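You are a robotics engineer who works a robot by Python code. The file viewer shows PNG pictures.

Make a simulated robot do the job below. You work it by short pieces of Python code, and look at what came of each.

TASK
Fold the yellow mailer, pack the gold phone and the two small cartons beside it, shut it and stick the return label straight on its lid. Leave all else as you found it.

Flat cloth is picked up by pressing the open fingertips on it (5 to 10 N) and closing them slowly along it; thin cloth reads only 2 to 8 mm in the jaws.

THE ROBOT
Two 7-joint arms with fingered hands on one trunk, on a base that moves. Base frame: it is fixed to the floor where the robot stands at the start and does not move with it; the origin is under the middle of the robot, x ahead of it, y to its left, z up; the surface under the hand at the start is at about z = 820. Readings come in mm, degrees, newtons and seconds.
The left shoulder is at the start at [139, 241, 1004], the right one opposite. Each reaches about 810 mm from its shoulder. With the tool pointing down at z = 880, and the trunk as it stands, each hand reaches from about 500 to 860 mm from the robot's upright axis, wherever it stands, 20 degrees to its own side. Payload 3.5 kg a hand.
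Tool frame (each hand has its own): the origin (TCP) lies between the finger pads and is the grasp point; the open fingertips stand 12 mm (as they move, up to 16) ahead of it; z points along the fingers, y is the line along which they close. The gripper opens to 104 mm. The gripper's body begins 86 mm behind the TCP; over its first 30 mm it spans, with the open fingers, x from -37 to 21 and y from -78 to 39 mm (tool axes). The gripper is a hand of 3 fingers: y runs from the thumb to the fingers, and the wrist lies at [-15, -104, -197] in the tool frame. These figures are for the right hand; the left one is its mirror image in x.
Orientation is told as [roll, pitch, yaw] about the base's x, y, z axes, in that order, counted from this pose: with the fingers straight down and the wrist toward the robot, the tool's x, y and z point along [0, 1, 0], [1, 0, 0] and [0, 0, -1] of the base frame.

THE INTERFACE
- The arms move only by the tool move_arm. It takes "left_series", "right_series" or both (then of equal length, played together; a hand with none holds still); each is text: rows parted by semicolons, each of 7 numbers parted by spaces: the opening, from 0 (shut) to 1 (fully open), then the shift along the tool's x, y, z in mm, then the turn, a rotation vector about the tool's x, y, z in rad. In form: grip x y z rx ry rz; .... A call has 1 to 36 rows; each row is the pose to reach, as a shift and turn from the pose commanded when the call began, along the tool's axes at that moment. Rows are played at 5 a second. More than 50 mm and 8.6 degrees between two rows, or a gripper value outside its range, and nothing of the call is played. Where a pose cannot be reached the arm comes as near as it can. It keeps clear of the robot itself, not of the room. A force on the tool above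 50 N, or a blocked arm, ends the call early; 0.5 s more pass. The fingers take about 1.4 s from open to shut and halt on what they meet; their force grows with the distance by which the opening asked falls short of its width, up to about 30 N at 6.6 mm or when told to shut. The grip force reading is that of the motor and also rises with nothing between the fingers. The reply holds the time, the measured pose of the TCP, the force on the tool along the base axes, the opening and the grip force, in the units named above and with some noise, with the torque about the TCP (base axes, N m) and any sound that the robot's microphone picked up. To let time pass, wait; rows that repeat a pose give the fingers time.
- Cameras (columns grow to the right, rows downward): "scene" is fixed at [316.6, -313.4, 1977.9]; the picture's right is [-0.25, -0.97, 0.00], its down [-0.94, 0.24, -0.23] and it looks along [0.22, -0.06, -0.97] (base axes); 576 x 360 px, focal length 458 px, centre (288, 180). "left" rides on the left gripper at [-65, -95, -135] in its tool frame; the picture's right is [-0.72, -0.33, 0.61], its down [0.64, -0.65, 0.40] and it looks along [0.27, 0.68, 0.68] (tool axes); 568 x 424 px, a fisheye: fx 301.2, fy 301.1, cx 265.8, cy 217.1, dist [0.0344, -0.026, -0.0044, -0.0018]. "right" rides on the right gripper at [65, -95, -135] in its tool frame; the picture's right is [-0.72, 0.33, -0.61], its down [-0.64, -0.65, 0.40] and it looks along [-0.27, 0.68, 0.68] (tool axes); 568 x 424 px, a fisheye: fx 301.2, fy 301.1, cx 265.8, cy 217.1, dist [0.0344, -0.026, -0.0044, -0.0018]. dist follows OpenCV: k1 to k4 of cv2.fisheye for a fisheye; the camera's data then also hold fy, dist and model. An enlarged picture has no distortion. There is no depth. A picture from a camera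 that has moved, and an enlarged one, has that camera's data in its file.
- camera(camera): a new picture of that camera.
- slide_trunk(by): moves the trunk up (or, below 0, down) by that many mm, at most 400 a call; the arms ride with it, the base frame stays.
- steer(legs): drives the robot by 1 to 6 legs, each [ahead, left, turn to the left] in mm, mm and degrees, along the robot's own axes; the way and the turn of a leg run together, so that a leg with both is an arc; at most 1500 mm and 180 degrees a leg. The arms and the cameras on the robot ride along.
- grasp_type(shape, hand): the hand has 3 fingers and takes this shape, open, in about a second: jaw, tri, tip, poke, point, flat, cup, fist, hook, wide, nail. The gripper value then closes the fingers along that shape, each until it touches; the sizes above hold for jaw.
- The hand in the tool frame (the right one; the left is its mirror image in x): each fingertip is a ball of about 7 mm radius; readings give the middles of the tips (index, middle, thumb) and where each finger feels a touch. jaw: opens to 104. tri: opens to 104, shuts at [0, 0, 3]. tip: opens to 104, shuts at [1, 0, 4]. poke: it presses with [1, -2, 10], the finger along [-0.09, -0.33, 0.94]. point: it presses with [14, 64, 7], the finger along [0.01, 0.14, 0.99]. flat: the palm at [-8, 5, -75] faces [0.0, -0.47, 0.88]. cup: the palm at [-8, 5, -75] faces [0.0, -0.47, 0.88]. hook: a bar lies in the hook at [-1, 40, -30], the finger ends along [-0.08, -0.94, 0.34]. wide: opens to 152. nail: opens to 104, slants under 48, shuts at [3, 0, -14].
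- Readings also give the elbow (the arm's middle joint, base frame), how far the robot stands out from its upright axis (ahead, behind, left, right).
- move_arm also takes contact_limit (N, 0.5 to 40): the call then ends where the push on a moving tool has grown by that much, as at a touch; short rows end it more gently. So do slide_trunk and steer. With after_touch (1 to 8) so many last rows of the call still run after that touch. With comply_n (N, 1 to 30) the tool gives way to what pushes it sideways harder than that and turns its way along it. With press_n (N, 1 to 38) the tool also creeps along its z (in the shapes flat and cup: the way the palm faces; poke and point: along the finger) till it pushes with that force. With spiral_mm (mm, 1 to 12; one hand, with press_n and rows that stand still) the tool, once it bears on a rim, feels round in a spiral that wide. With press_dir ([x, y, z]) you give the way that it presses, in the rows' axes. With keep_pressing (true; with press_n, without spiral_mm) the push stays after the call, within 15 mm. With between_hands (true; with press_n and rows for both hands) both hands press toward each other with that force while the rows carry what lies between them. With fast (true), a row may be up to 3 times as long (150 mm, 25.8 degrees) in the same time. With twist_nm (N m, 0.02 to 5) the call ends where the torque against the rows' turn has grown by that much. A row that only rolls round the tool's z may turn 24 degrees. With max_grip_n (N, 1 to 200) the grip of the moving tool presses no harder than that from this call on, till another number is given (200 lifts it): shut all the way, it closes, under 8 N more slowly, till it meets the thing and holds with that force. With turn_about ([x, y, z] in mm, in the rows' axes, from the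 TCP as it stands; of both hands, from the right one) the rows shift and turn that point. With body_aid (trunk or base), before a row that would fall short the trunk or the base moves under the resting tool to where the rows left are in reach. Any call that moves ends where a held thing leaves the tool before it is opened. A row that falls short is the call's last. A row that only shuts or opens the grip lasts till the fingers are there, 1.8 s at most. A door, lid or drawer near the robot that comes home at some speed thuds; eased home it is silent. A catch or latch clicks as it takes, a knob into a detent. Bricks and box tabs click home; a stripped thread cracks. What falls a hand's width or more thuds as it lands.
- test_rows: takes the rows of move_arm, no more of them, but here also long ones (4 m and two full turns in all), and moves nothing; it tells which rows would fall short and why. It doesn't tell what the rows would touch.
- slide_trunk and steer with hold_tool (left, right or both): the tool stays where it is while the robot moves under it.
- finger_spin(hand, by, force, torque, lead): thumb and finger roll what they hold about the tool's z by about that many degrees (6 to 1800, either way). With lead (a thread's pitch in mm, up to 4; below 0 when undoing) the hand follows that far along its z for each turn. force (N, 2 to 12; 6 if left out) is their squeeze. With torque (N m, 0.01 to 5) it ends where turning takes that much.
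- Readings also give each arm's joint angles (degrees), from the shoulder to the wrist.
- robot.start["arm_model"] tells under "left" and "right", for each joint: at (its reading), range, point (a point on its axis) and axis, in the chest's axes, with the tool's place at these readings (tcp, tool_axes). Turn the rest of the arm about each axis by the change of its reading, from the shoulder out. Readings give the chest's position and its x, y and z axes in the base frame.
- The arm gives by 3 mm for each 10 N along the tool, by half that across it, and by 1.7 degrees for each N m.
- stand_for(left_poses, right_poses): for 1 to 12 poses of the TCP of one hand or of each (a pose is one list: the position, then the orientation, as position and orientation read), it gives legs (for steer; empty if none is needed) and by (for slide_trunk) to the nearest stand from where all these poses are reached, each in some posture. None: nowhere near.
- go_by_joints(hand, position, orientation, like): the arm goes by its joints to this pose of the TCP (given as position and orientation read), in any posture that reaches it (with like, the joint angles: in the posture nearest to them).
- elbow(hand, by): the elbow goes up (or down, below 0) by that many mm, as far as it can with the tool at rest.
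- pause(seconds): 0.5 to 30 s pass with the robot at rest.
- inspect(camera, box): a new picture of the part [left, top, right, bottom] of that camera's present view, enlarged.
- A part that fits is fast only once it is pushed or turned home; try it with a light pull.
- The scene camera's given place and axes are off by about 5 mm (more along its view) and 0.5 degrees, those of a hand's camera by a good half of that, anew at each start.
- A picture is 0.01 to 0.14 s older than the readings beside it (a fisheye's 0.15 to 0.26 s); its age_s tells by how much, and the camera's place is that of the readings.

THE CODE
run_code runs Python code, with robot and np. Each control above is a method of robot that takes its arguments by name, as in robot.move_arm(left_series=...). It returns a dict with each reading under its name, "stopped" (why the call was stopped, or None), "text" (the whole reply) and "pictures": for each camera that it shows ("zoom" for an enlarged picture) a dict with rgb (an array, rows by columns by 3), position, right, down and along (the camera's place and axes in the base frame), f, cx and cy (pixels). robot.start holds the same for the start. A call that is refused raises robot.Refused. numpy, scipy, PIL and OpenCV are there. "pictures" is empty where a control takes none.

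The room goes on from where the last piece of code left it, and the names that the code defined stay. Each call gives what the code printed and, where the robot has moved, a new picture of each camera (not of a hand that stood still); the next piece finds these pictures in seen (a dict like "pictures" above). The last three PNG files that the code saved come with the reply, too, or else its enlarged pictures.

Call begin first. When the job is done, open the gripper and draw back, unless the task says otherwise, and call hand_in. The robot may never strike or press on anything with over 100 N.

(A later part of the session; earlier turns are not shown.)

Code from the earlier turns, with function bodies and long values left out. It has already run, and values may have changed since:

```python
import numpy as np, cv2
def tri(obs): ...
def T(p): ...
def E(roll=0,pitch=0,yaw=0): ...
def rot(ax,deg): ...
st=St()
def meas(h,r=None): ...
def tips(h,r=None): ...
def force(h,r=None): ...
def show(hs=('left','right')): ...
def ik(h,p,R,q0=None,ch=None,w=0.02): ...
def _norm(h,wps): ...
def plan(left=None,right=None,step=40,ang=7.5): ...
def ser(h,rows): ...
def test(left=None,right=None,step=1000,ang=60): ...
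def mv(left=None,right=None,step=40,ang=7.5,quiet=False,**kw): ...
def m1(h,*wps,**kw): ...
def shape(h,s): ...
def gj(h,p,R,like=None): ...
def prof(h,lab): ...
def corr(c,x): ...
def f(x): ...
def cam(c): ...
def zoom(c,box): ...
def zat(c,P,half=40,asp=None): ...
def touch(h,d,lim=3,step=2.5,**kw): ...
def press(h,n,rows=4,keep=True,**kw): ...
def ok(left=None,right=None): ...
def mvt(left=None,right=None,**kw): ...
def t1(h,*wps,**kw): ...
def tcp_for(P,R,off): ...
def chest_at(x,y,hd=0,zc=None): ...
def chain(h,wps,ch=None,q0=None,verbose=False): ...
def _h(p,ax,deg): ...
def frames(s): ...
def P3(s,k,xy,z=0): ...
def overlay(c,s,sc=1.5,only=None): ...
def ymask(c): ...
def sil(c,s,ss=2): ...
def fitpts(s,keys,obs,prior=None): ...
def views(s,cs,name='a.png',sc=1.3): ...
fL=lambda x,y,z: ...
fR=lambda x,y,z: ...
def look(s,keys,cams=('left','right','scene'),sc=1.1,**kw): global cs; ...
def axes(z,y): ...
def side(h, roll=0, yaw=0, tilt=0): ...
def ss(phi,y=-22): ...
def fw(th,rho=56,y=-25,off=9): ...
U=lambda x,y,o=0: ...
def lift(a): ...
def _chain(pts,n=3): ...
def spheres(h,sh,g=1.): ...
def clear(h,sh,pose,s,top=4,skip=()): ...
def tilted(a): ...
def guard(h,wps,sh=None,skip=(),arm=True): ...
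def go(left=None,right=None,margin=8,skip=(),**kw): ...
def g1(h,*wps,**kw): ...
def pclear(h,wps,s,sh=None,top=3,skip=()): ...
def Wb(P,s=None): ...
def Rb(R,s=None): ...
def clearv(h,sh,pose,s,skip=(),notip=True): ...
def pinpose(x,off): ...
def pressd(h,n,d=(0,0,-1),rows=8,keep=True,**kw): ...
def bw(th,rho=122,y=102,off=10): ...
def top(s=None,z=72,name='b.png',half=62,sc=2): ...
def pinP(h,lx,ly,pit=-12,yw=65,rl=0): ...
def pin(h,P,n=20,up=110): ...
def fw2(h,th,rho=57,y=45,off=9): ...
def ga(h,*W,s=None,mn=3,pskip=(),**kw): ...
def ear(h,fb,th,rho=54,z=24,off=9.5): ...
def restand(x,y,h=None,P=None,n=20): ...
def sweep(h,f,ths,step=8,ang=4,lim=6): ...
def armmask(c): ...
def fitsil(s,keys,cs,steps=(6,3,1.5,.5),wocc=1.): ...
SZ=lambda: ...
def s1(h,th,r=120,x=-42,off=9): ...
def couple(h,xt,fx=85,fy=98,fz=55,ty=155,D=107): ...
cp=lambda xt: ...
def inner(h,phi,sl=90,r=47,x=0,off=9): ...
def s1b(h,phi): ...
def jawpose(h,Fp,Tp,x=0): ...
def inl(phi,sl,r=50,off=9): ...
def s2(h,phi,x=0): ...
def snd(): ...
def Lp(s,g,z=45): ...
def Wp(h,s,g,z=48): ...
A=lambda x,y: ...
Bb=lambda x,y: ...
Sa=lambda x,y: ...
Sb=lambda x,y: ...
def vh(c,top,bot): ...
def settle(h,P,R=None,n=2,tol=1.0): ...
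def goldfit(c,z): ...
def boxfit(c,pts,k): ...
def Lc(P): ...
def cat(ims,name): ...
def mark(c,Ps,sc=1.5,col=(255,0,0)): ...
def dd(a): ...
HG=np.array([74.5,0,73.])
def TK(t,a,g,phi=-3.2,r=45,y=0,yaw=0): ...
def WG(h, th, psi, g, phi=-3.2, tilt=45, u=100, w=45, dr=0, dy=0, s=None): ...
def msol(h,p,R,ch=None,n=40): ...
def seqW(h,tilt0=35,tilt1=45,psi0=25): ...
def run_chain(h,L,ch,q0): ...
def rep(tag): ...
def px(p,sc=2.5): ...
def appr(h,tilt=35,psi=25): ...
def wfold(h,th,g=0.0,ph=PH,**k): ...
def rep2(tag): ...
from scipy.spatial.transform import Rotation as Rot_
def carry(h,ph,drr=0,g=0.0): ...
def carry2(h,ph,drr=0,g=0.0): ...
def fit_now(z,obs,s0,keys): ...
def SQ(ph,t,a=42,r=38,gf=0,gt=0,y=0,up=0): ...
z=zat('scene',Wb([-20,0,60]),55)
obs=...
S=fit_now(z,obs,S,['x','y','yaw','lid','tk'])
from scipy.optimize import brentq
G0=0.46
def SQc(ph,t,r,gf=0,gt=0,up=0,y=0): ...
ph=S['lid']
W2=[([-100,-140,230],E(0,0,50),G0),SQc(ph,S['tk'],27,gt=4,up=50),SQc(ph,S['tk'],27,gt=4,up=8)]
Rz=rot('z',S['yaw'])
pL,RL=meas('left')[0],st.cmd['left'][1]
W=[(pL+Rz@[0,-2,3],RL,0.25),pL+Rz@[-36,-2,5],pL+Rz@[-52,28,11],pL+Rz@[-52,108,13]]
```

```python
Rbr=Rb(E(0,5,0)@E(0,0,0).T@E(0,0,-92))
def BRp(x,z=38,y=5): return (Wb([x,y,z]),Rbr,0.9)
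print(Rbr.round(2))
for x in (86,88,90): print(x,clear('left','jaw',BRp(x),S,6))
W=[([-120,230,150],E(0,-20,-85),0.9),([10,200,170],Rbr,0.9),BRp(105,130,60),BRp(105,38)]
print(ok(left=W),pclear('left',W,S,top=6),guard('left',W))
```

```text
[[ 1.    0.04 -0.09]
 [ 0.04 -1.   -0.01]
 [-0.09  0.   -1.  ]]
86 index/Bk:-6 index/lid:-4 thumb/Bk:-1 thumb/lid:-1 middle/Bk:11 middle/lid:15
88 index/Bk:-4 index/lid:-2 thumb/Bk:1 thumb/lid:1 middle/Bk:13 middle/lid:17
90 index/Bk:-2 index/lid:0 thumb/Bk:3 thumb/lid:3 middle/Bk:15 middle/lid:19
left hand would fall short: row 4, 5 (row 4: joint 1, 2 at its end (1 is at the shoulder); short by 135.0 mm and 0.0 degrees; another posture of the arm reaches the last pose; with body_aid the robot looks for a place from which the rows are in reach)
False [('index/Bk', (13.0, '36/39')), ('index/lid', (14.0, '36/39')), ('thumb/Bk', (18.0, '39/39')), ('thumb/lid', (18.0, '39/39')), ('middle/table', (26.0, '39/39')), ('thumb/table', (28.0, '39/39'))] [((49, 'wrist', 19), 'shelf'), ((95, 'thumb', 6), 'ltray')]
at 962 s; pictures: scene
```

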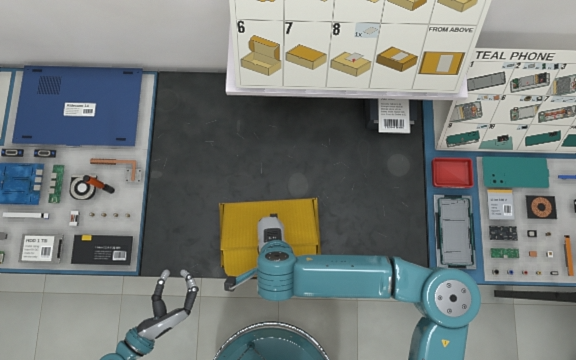

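```python
Rbr=Rb(E(0,7,0)@E(0,0,0).T@E(0,0,-89.5))
print(clear('left','jaw',BRp(88,45),S,6))
g1('left',([-130,240,170],E(0,-30,-85)@np.eye(3),0.5),quiet=True); show(('left',))
p=np.array([-70,240,200.]); R=E(0,0,-85)
q,e,a=ik('left',p,R,q0=np.array([82,59,-55,98,109,-84,-42.])); print(q.round(0),e,a)
gj('left',p,R,like=q)
W=[([15,200,170],Rbr,0.9),BRp(105,130,60),BRp(105,45)]
print(ok(left=W),pclear('left',W,S,top=6),guard('left',W))
```

```text
index/Bk:-1 thumb/Bk:1 index/lid:1 thumb/lid:1 middle/Bk:15 middle/lid:20
left p [-130.   241.8  170. ] ori [  0.3 -29.9 -85.5] F [0.1 0.2 0.3] open 51.1 gf 0.1 jaw q [ 37  65 -23 102 130 -71 -68] elb [-396.  506.  244.]
  >> None ['right_touch: [-, [-12.1, 30.2, 13.2], -]']
[ 85.  57. -63.  94. 111. -82. -48.] 0.00038792364470810513 0.00023826190996994936
left p [-69.5 238.9 199.3] ori [ -0.1   0.  -85. ] F [ 0.5 -0.8 -0.1] open 51.3 gf 0.0 jaw q [ 86  57 -64  93 112 -81 -49] elb [-301.  476.  326.]
  >> None ['right_touch: [-, [-12.0, 29.4, 13.2], -]']
True [('index/Bk', (16.0, '21/24')), ('index/lid', (17.0, '21/24')), ('thumb/Bk', (18.0, '24/24')), ('thumb/lid', (18.0, '24/24')), ('thumb/WL', (30.0, '20/24')), ('middle/Bk', (32.0, '22/24'))] [((45, 'forearm', 10), 'shelf'), ((139, 'thumb', 3), 'screwdriver')]
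at 969 s; pictures: scene, left
```

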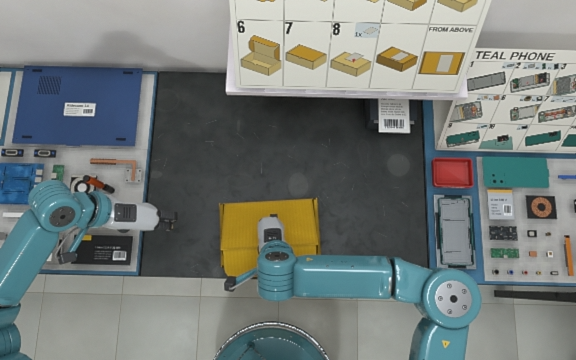

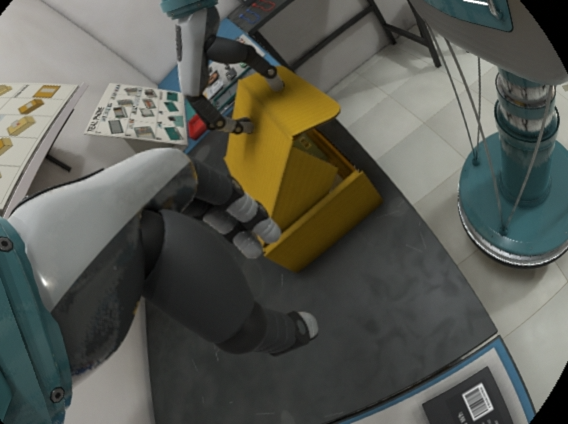

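```python
g1('left',W[0],W[1],quiet=True)
m1('left',W[2],step=10,contact_limit=3,quiet=True); rep2('down')
print(settle('left',BRp(96,45)[0]))
m1('left',BRp(88,45),None,step=1.5,contact_limit=1.0,quiet=True); rep2('brace'); print(st.last.get('left_touch'),Lc(meas('left')[0]).round(1))
views(S,[cam('left'),cam('right'),SZ()],'a.png',1.1)
```

```text
down l F[-1.  -0.5 -1.2] T[-0.01  0.03  0.03] e[-0.4  0.9 -0.2] o95  r F[-0.8 -0.   1.5] T[-0.02 -0.02 -0.03] e[ 0.2 -0.3 -0.1] o48  
[0.3 0.8 0. ]
brace l F[ 1.4 -0.   1.5] T[-0.02 -0.01  0.05] e[-1.2  2.   0. ] o95  r F[0.7 0.3 1.5] T[ 0.   -0.07  0.02] e[ 0.1  0.  -0.1] o48  
[[-12.3, 54.1, 4.4], None, None] [87.   7.1 45. ]
at 978 s; pictures: scene, left, a.png
```

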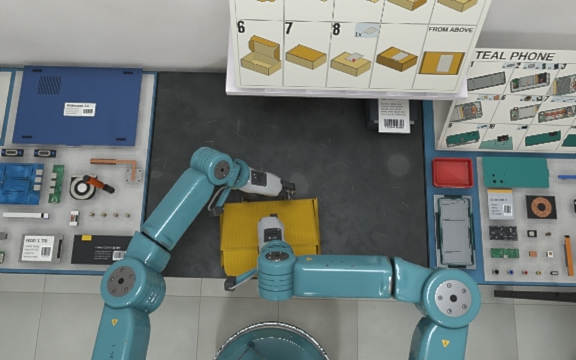

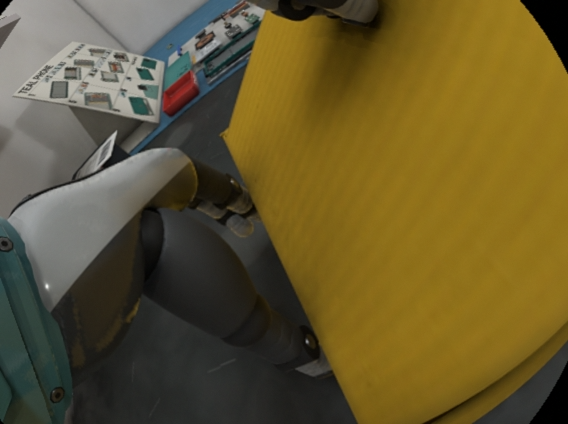

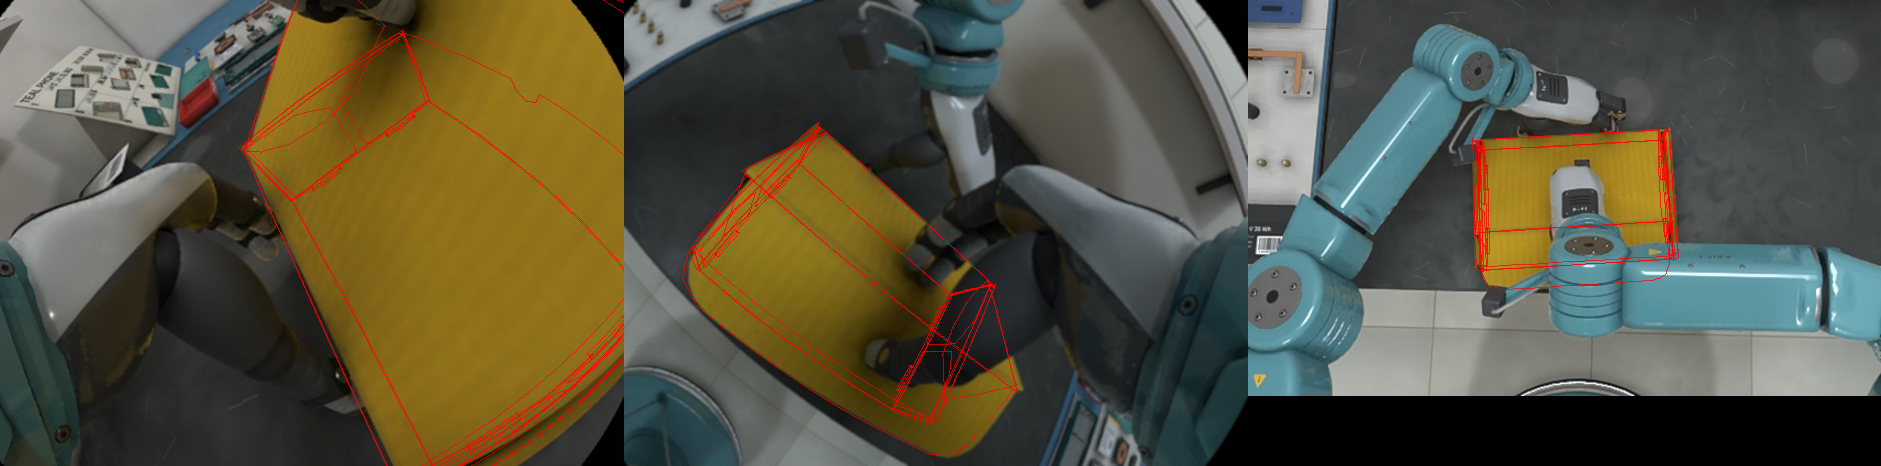

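```python
for ph,t,r in ((54,62,29),(54,72,32),(54,82,35),(54,92,37),(55,100,38),(56,106,38)):
    m1('right',SQc(ph,t,r),None,step=5,ang=4,quiet=True); rep2((ph,t)); print('    ',st.last.get('right_touch'))
    if max(np.linalg.norm(force(h)) for h in ('left','right'))>12 or not st.ok: break
s=dict(S,lid=ph,tk=t); views(s,[cam('left'),cam('right'),SZ()],'a.png',1.1)
cat([mark(cam('right'),[],2.2)],'b.png')
```

```text
(54, 62) l F[ 0.5 -0.5  0.4] T[0.04 0.01 0.1 ] e[-1.4  2.1 -0.2] o95  r F[ 1.  -0.8  2. ] T[-0.03 -0.09 -0.02] e[-2.1  0.2 -0.3] o47  
     [None, [-12.6, 29.1, 13.4], None]
(54, 72) l F[1.5 1.  0.2] T[-0.01  0.    0.05] e[-1.5  2.  -0.2] o95  r F[-0.5  0.1  1.6] T[ 0.    0.02 -0.02] e[-1.7  0.   0.2] o48  
     [None, None, [-0.2, -29.5, 9.4]]
(54, 82) l F[ 0.9 -1.1  0.1] T[-0.02  0.03  0.06] e[-1.5  2.  -0.1] o94  r F[-1.1  0.4  2.2] T[ 0.06  0.06 -0.01] e[-3.4  0.7  1.8] o49  
     [None, None, [-0.4, -30.4, 8.5]]
(54, 92) l F[1.4 0.2 0. ] T[ 0.01 -0.03  0.06] e[-1.5  2.1 -0.1] o94  r F[-3.2 -0.6  2.6] T[0.01 0.1  0.  ] e[-1.3  0.3  2.2] o48  
     [None, None, [0.0, -28.7, 8.3]]
(55, 100) l F[ 1.5 -0.9 -0.7] T[ 0.03 -0.01  0.11] e[-1.2  2.3  0.3] o95  r F[-4.5  0.3  1.4] T[0.05 0.17 0.  ] e[-3.3 -0.4  1.1] o48  
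     [None, None, [0.2, -28.6, 9.1]]
(56, 106) l F[ 4.3 -1.4 -0.1] T[-0.01  0.01  0.21] e[1.2 1.2 0.6] o95  r F[-4.7 -0.2  2.1] T[ 0.04  0.08 -0.03] e[-3.2  0.   1.3] o48  
     [None, None, [0.6, -27.6, 6.4]]
at 983 s; pictures: scene, right, a.png, b.png
```

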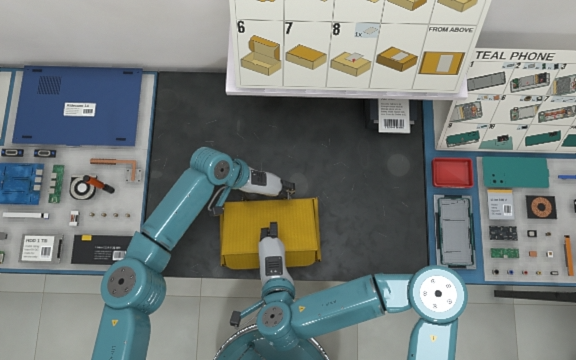

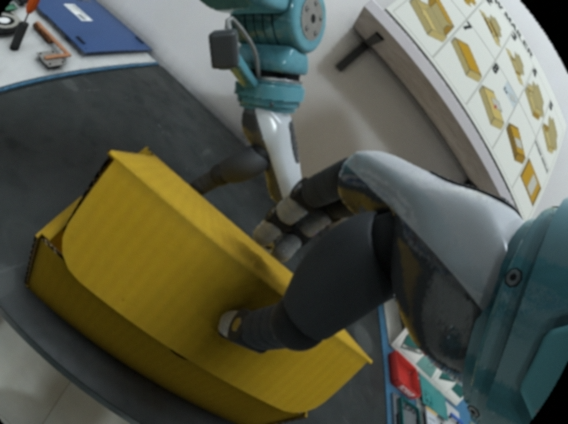

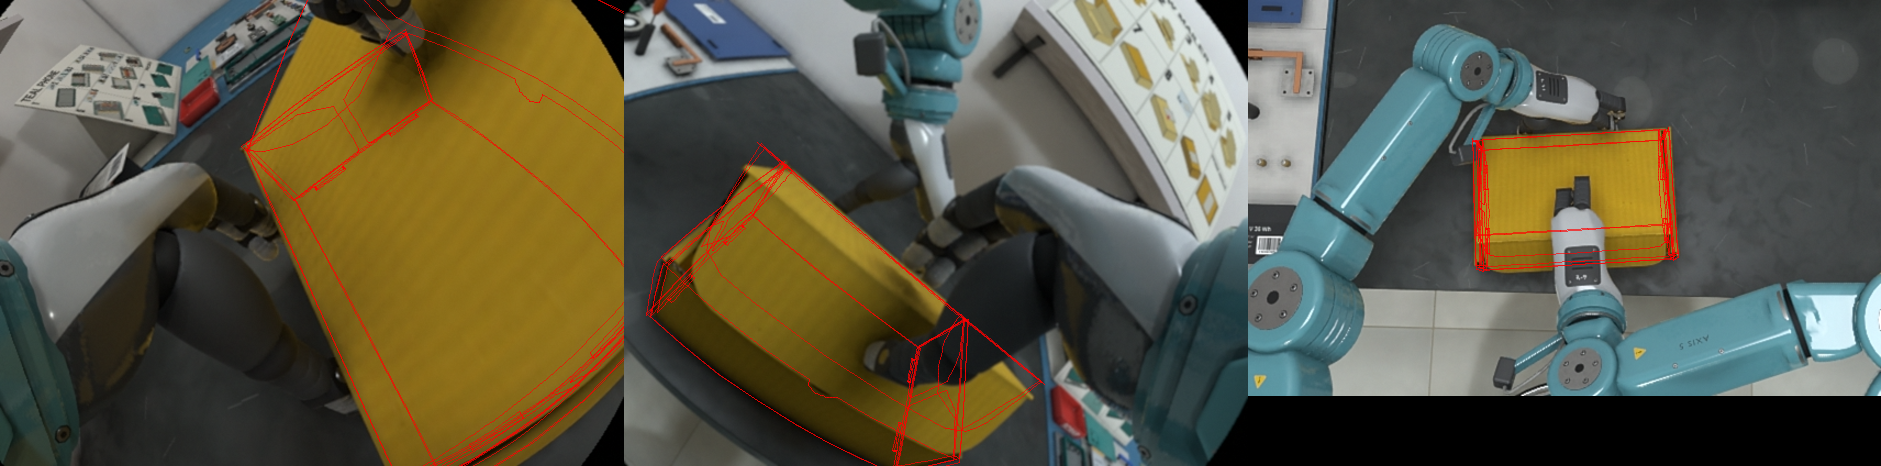

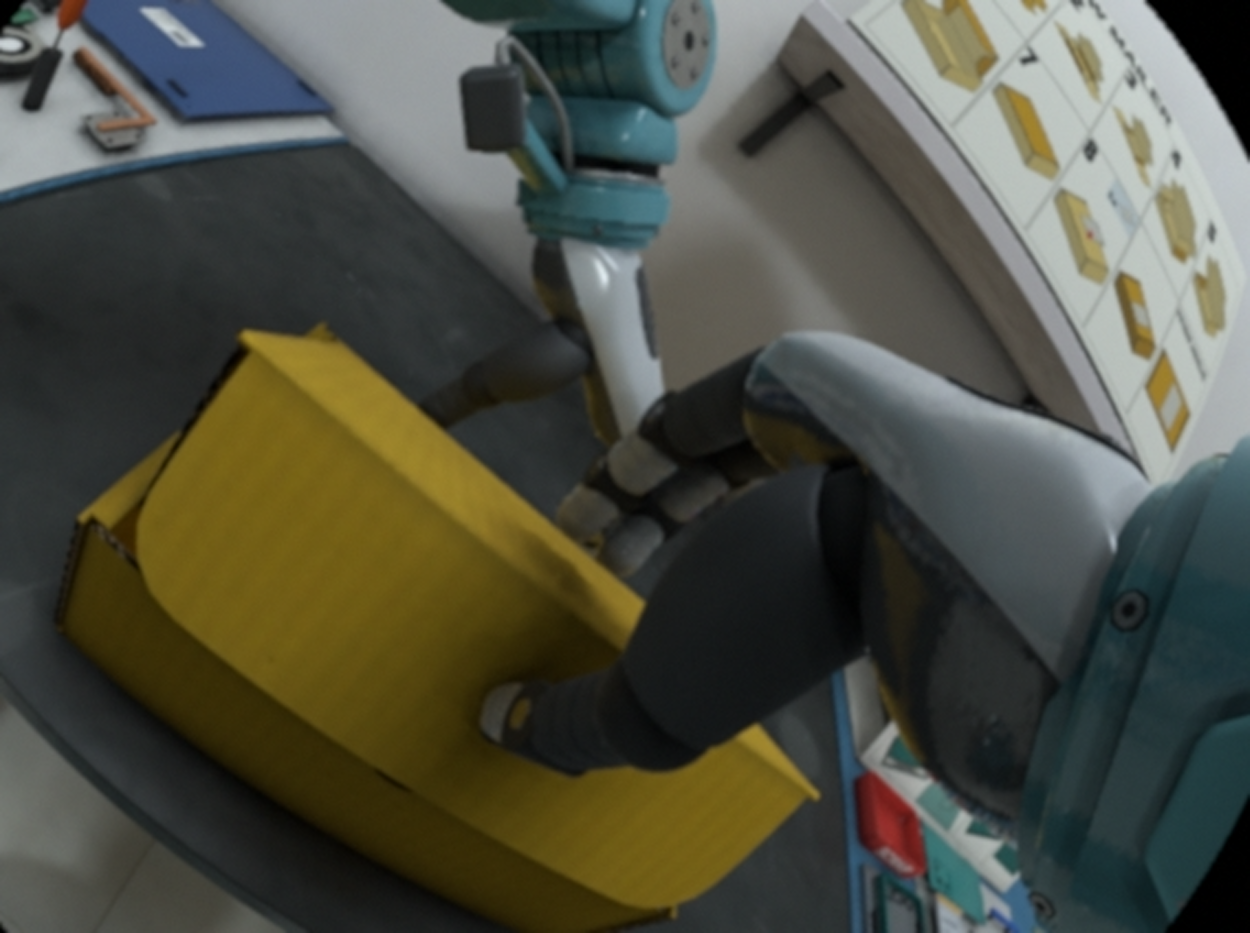

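```python
z=zat('scene',Wb([-30,0,70]),55); cat([mark(z,[],2.5)],'b.png')
zl=zat('right',Wb([-70,95,85]),55); cat([mark(zl,[],1.6)],'a.png')
print(np.array([Lc(t) for t in tips('right')]).round(1))
```

```text
[[-9.200e+00  6.300e+00  1.385e+02]
 [-8.200e+00 -1.040e+01  1.381e+02]
 [-6.950e+01 -1.000e-01  1.217e+02]]
at 983 s; pictures: b.png, a.png
```

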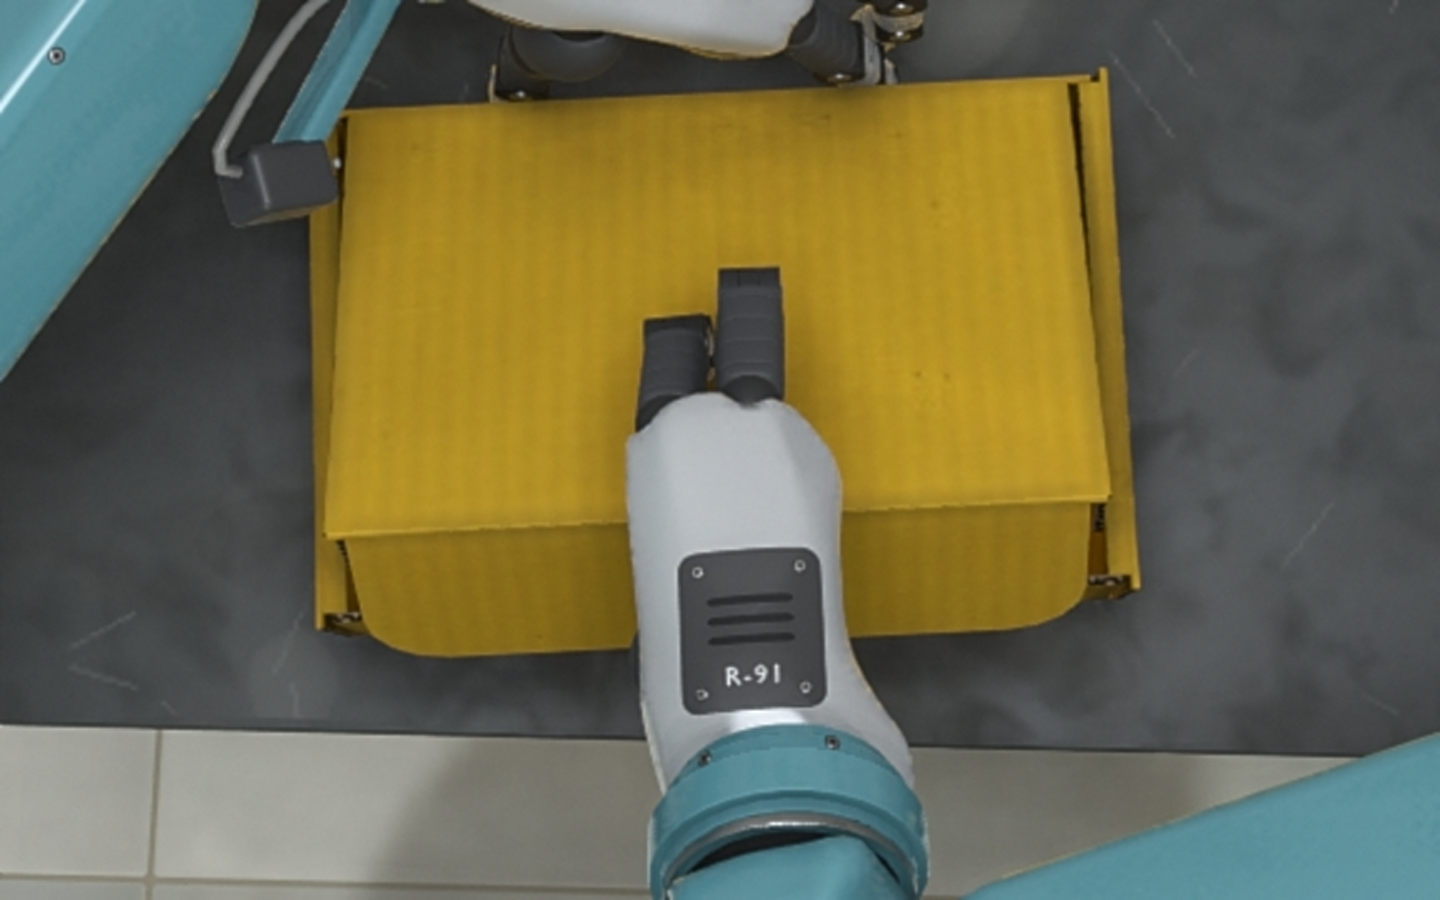

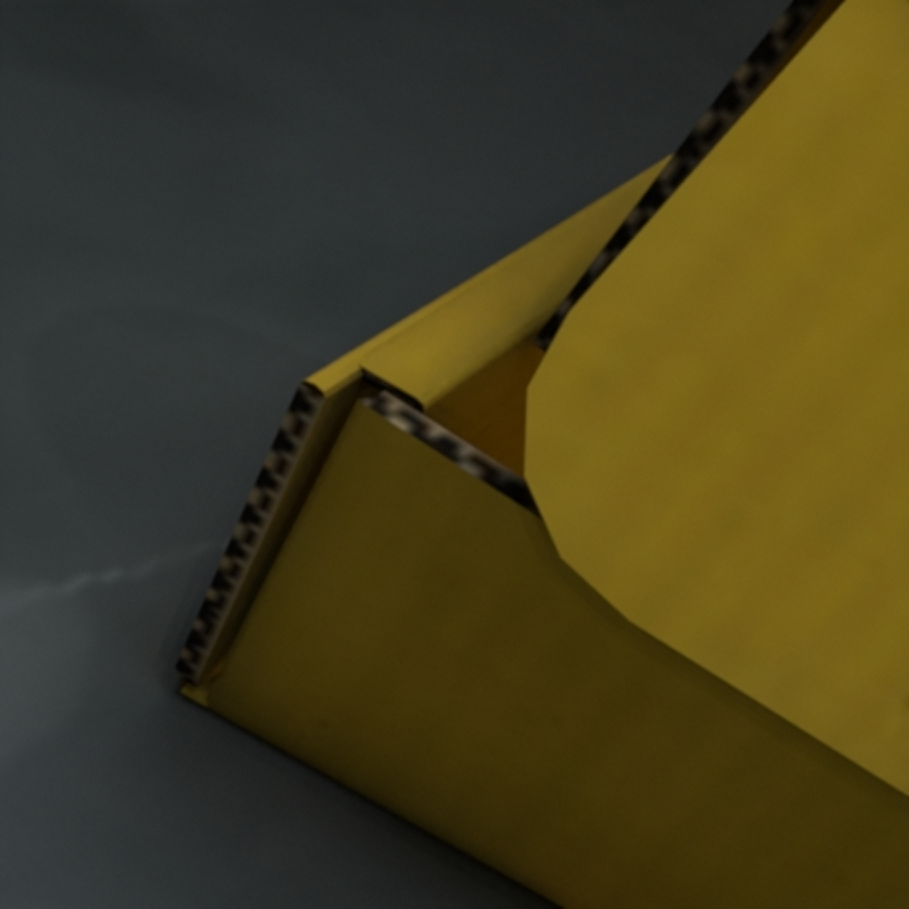

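```python
obs=[(('box',(75.3,-117.5),76),(1107,69)),(('box',(-75.3,117.5),76),(316,629)),(('box',(-75.3,-117.5),76),(1140,587)),
     (('lid',(290,105),0),(325,537)),(('lid',(290,-105),0),(1110,498)),(('tk',(357,82),0),(417,656)),(('tk',(357,-82),0),(1020,627))]
s=fit_now(z,obs,dict(S,lid=60.,tk=95.),['x','y','yaw','lid','tk']); print(s)
print('tip',Lc(P3(s,'tk',(357,0))).round(1),'crease',Lc(P3(s,'lid',(290,0))).round(1))
# triangulate the left tip corner and wall corner from scene + right camera
pa=tri([(z,px((417,656))),(zl,px((630,622),1.6))]); pb=tri([(z,px((316,629))),(zl,px((303,382),1.6))])
print(pa,pb)
try: print(Lc(T(pa[0] if isinstance(pa,tuple) else pa)),Lc(T(pb[0] if isinstance(pb,tuple) else pb)))
except Exception as e: print(e)
```

```text
[-1.2  1.  -1.9  0.1 -1.2  0.9  0.4 -1.4 -2.  -0.6  7.6  0.  -1.8  0.4]
{'x': -63.8, 'y': -5.2, 'yaw': 3.8, 'F': 90.0, 'Bk': 90.0, 'FL': 90.0, 'FR': 90.0, 'BL': 90.0, 'BR': 90.0, 'SL': 90.0, 'SR': 90.0, 'IL': 180.0, 'IR': 180.0, 'lid': 62.7, 'WL': 93.0, 'WR': 93.0, 'tk': 89.6}
tip [-82.8   1.3  79.7] crease [-51.6   1.  139. ]
(array([ 368.6198423 , -211.05881935,  905.83587163]), [np.float64(6.251718308342971), np.float64(6.251718308343017)]) (array([ 385.75589728, -178.55016956,  890.12089914]), [np.float64(1.2766200371048055), np.float64(1.2766200371047078)])
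[-82.08479791  81.81781847  85.83587163] [-71.40513695 116.98032028  70.12089914]
at 983 s; pictures: none, as the robot has not moved
```

```python
S.update(x=-63.8,y=-5.2,yaw=3.8)
Rz=rot('z',S['yaw']); p0=st.cmd['right'][0].copy()
for d in ((3.5,2),(7,3.8),(10,4.8)):
    m1('right',p0+Rz@[d[0],0,d[1]],None,step=2,quiet=True); rep2(d); print('    ',st.last.get('right_touch'),st.last.get('left_touch'))
    if max(np.linalg.norm(force(h)) for h in ('left','right'))>14 or not st.ok: break
z=zat('scene',Wb([-30,0,70]),55); cat([mark(z,[],2.5)],'b.png')
zl=zat('right',Wb([-70,95,85]),55); cat([mark(zl,[],1.6)],'a.png')
print(np.array([Lc(t) for t in tips('right')]).round(1))
```

```text
(3.5, 2) l F[ 4.5  0.3 -0.5] T[0.05 0.03 0.26] e[0.6 1.5 0.7] o94  r F[-6.3  0.4  2.1] T[ 0.06  0.13 -0.04] e[-4.   1.2  0.7] o48  
     [None, None, [0.6, -27.8, 6.8]] [[-10.9, 53.8, 4.3], None, None]
(7, 3.8) l F[ 5.4 -1.3 -1.4] T[ 0.03 -0.04  0.3 ] e[0.7 1.1 1.1] o95  r F[-5.7  2.1  3.8] T[ 0.04  0.13 -0.03] e[-3.8 -0.4  0.9] o48  
     [None, None, [-0.3, -27.9, 6.1]] [[-10.9, 53.6, 4.3], None, None]
(10, 4.8) l F[ 5.5 -0.4  0.4] T[0.05 0.01 0.24] e[0.7 1.  1.2] o95  r F[-6.5  1.4  2.3] T[ 0.03  0.11 -0.04] e[-2.3  0.9  0.5] o48  
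     [None, None, [0.3, -27.1, 6.4]] [[-11.4, 53.3, 4.1], None, None]
[[ -0.2   6.5 142.7]
 [  1.  -10.2 142.2]
 [-60.1  -0.8 125.8]]
at 986 s; pictures: scene, right, b.png, a.png
```

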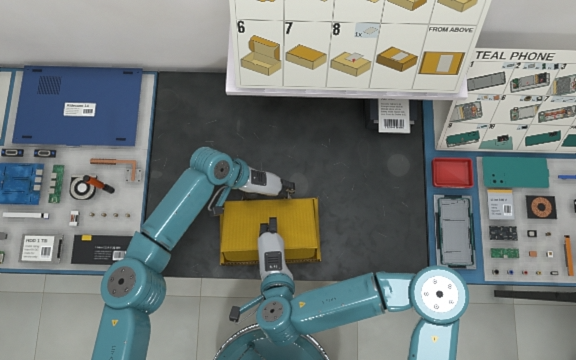

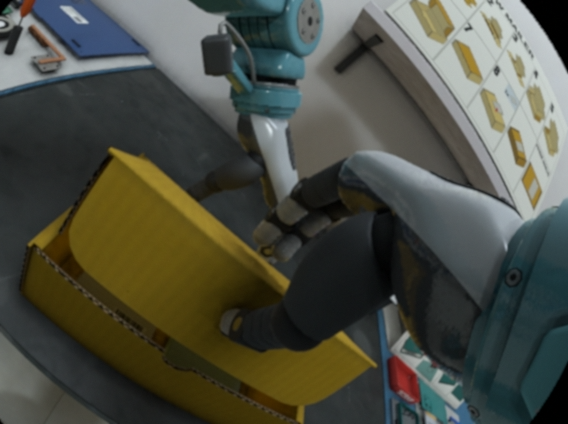

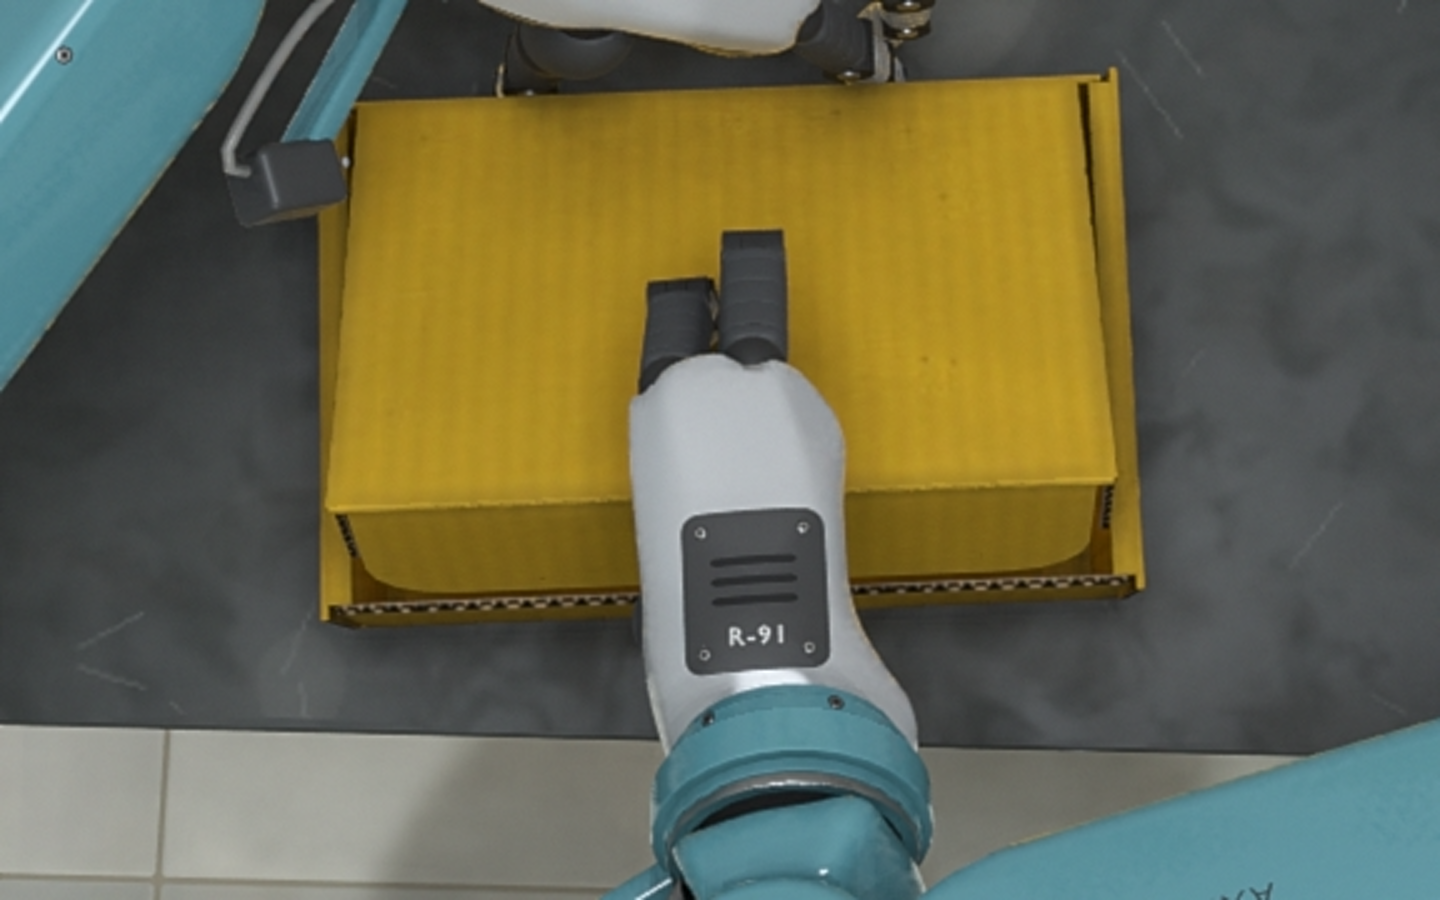

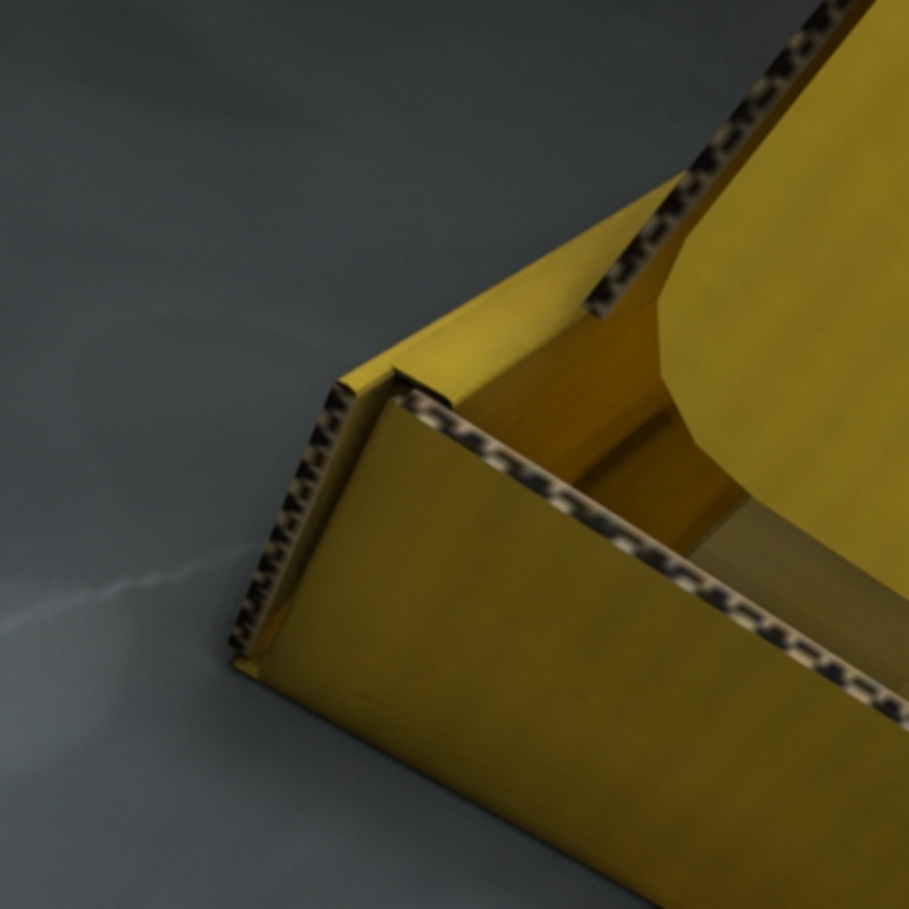

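```python
obs=[(('box',(75.3,-117.5),76),(1117,68)),(('box',(-75.3,117.5),76),(321,619)),(('box',(-75.3,-117.5),76),(1144,587)),
     (('lid',(290,105),0),(327,510)),(('lid',(290,-105),0),(1117,479)),(('tk',(357,82),0),(420,591)),(('tk',(357,-82),0),(1026,570))]
s=fit_now(z,obs,dict(S,lid=60.,tk=105.),['x','y','yaw','lid','tk']); print(s)
S=s
print('tip',Lc(P3(s,'tk',(357,0))).round(1),'crease',Lc(P3(s,'lid',(290,0))).round(1))
Ay=rot('z',S['yaw'])@np.array([0,1.,0]); H0=Wb(HG)
def turn(pose,C,a):
    Q=Rot_.from_rotvec(np.radians(a)*Ay).as_matrix(); return (C+Q@(pose[0]-C),Q@pose[1])
pose0=(st.cmd['right'][0].copy(),st.cmd['right'][1].copy()); Tc=pose0[0]+pose0[1]@[0,-31.5,3]
for a in (4,7,9,11):
    m1('right',turn(pose0,Tc,a),None,step=2,ang=2,quiet=True); rep2(a); tc=st.last.get('right_touch'); print('    ',tc)
    if tc and (tc[0] or tc[1]): break
print(np.array([Lc(t) for t in tips('right')]).round(1))
zl=zat('right',Wb([-70,95,85]),55); cat([mark(zl,[],1.2),mark(zat('scene',Wb([-30,0,70]),55),[],1.8)],'a.png')
```

```text
[-1.   1.  -1.7  0.3 -0.6  0.6  0.6 -1.3 -1.9 -0.6  7.8  0.3 -3.1 -0. ]
{'x': -62.3, 'y': -5.1, 'yaw': 3.2, 'F': 90.0, 'Bk': 90.0, 'FL': 90.0, 'FR': 90.0, 'BL': 90.0, 'BR': 90.0, 'SL': 90.0, 'SR': 90.0, 'IL': 180.0, 'IR': 180.0, 'lid': 59.4, 'WL': 93.0, 'WR': 93.0, 'tk': 103.5}
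tip [-69.1   0.   82.3] crease [-49.4   0.  146.3]
4 l F[ 5.  -0.7 -1.7] T[0.03 0.   0.28] e[0.8 1.  1.1] o94  r F[-5.3  1.1  2.5] T[ 0.06  0.14 -0.06] e[-3.7  1.1  0.5] o48  
     [None, None, [0.8, -26.2, 7.0]]
7 l F[ 4.9 -1.3  0.3] T[0.04 0.02 0.23] e[1.8 2.1 1.6] o95  r F[-4.4  0.   2.5] T[ 0.02  0.06 -0.04] e[-3.6  0.3 -0.4] o48  
     [None, None, [0.6, -25.9, 4.9]]
9 l F[ 4.6 -0.1 -1.1] T[ 0.04 -0.01  0.26] e[1.6 2.2 1.3] o94  r F[-4.4  1.   2.6] T[ 0.03  0.05 -0.05] e[-3.2  1.8  1.1] o48  
     [None, None, [-0.3, -26.7, 5.6]]
11 l F[ 4.8 -0.1 -0.9] T[0.01 0.02 0.23] e[1.5 2.4 1.1] o94  r F[-4.4  1.2  3. ] T[0.03 0.09 0.01] e[-2.9  0.8 -0.7] o48  
     [None, None, [0.3, -26.9, 5.0]]
[[ -0.3   6.4 129.9]
 [  0.9 -10.2 129.2]
 [-61.8  -1.2 124.6]]
at 990 s; pictures: scene, right, a.png
```

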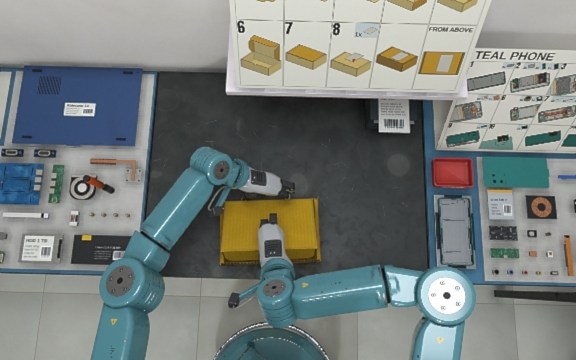

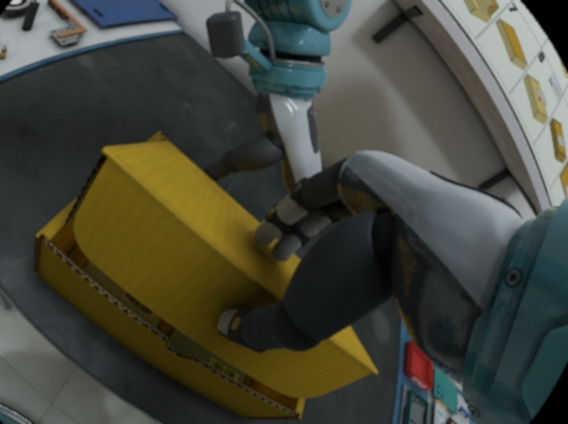

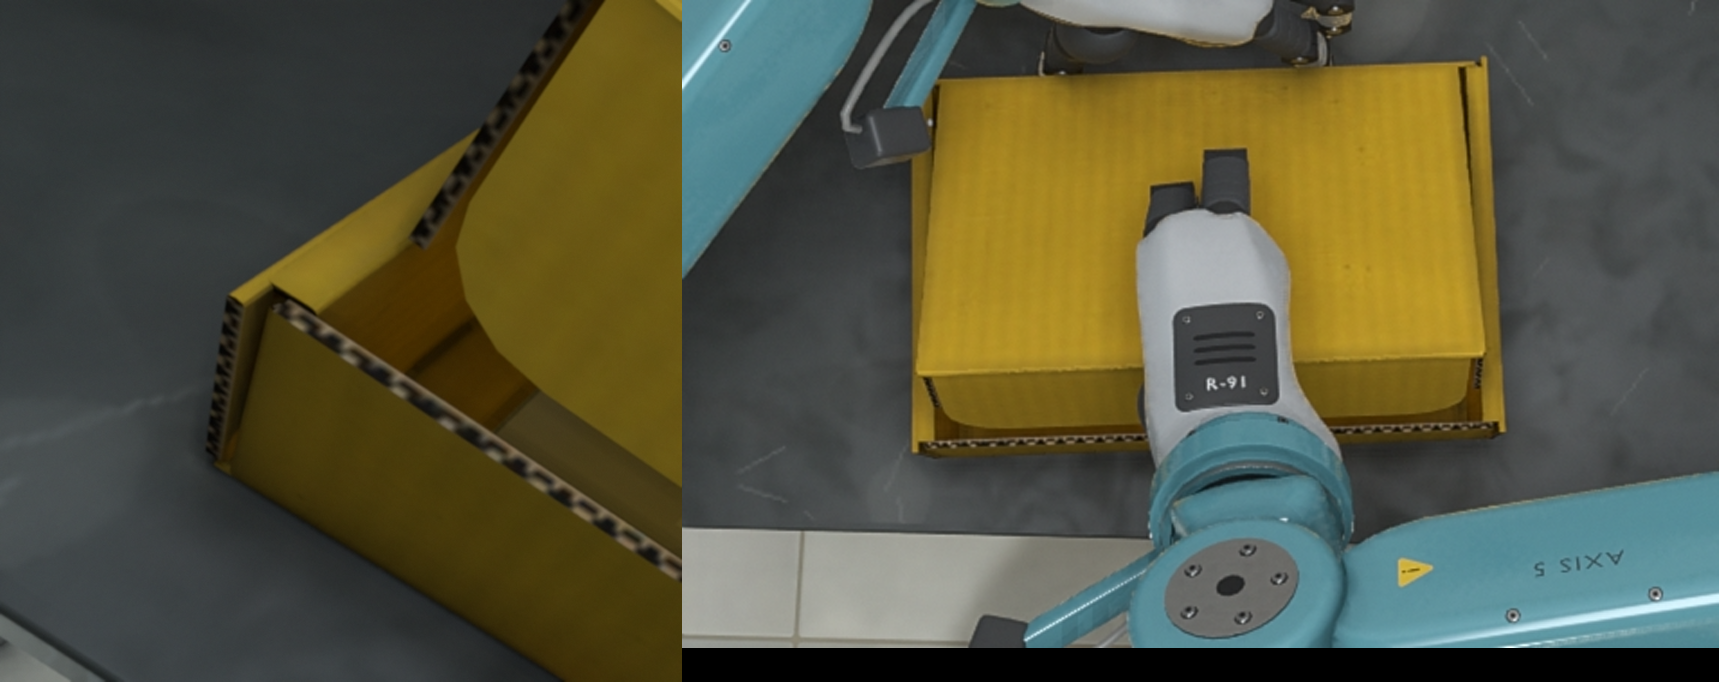

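```python
pose1=(st.cmd['right'][0].copy(),st.cmd['right'][1].copy())
for a in (3,6,9):
    m1('right',turn(pose1,H0,-a),None,step=3,ang=2,quiet=True); rep2(a); print('    ',st.last.get('right_touch'))
    if np.linalg.norm(force('right'))>11: break
print(np.array([Lc(t) for t in tips('right')]).round(1))
zl=zat('right',Wb([-70,95,85]),55); cat([mark(zl,[],1.2),mark(zat('scene',Wb([-30,0,70]),55),[],1.8)],'a.png')
```

```text
3 l F[ 4.3 -1.3  0.5] T[-0.01  0.03  0.16] e[ 1.  -0.5  0.8] o94  r F[-3.7  0.4  3.3] T[ 0.02  0.09 -0.03] e[-1.9  1.5  1.1] o48  
     [None, None, [0.2, -26.3, 5.0]]
6 l F[ 2.3  0.7 -0.4] T[-0.02  0.    0.13] e[0.4 1.1 0.6] o95  r F[-3.8 -0.2  2.4] T[ 0.01  0.13 -0.06] e[-1.8  1.8  1. ] o48  
     [None, None, [0.7, -26.1, 4.2]]
9 l F[ 2.5 -0.4  0.1] T[0.   0.05 0.11] e[0.5 0.8 0.6] o94  r F[-4.4  0.7  1.2] T[ 0.02  0.06 -0.01] e[-2.9  1.1  0.2] o48  
     [None, None, [-0.5, -25.6, 5.0]]
[[ -8.4   6.7 118.8]
 [ -7.1  -9.9 118.2]
 [-68.2  -0.5 103.8]]
at 994 s; pictures: scene, right, a.png
```

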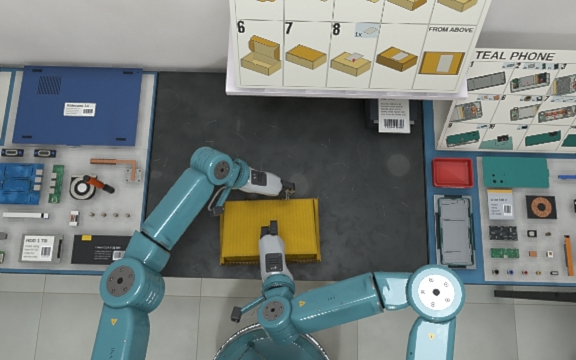

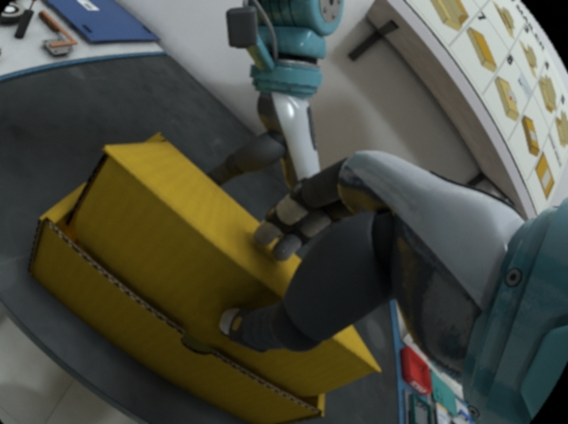

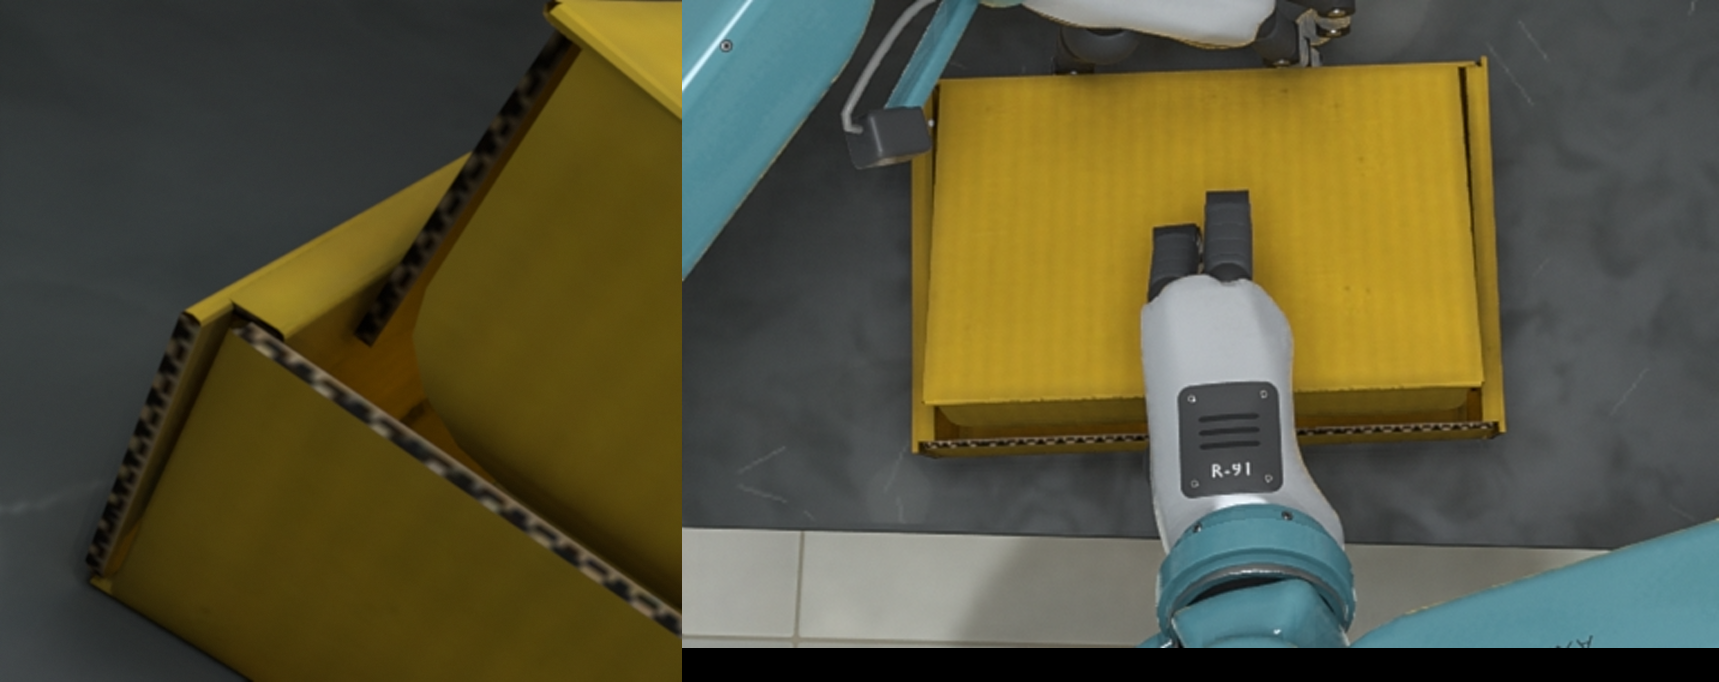

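```python
m1('right',turn(pose1,H0,-13),None,step=3,ang=2,quiet=True); rep2(13); print('    ',st.last.get('right_touch'))
p,R=st.cmd['right']
m1('right',*[(p-R[:,1]*(g-G0)*52+R[:,2]*1.0,R,g) for g in (0.52,0.58,0.65,0.72,0.8)],None,None,quiet=True); rep2('open'); print('    ',st.last.get('right_touch'))
print(np.array([Lc(t) for t in tips('right')]).round(1))
zl=zat('right',Wb([-70,95,85]),55); cat([mark(zl,[],1.2),mark(zat('scene',Wb([-30,0,70]),55),[],1.8)],'a.png')
```

```text
13 l F[3.6 0.1 0.1] T[0.   0.03 0.12] e[0.5 0.6 0.6] o94  r F[-3.8  0.3  2.2] T[ 0.01  0.12 -0.01] e[-3.1  1.6  1.6] o47  
     [None, None, [-0.2, -27.5, 6.1]]
right p [-117.2   -8.2  101.1] ori [  0.2 -18.4   4.4] F [ 0.6 -0.3  0.4] open 82.8 gf 0.1 jaw q [  97   14 -110  126   25  -97  114] elb [-190. -291.  333.]
  >> stopped in row 7 (left hand): the held thing left the tool; the commanded pose is now the measured one ['left_touch: [[-11.6, 51.0, 6.1], -, -]', 'stopped in row 7 (left hand): the held thing left the tool; the commanded pose is now the measured one']
open l F[ 0.1 -0.9  0.1] T[0.   0.01 0.04] e[0.3 0.9 0.2] o95  r F[ 0.6 -0.3  0.4] T[ 0.01 -0.01  0.02] e[0. 0. 0.] o83  stopped in row 7 (left hand): the held thing left the tool; the commanded pose is now the measured one
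     None
[[  -7.9    6.6  112.7]
 [  -7.8   -9.7  112.4]
 [-100.4   -1.    82.8]]
at 997 s; pictures: scene, right, a.png
```

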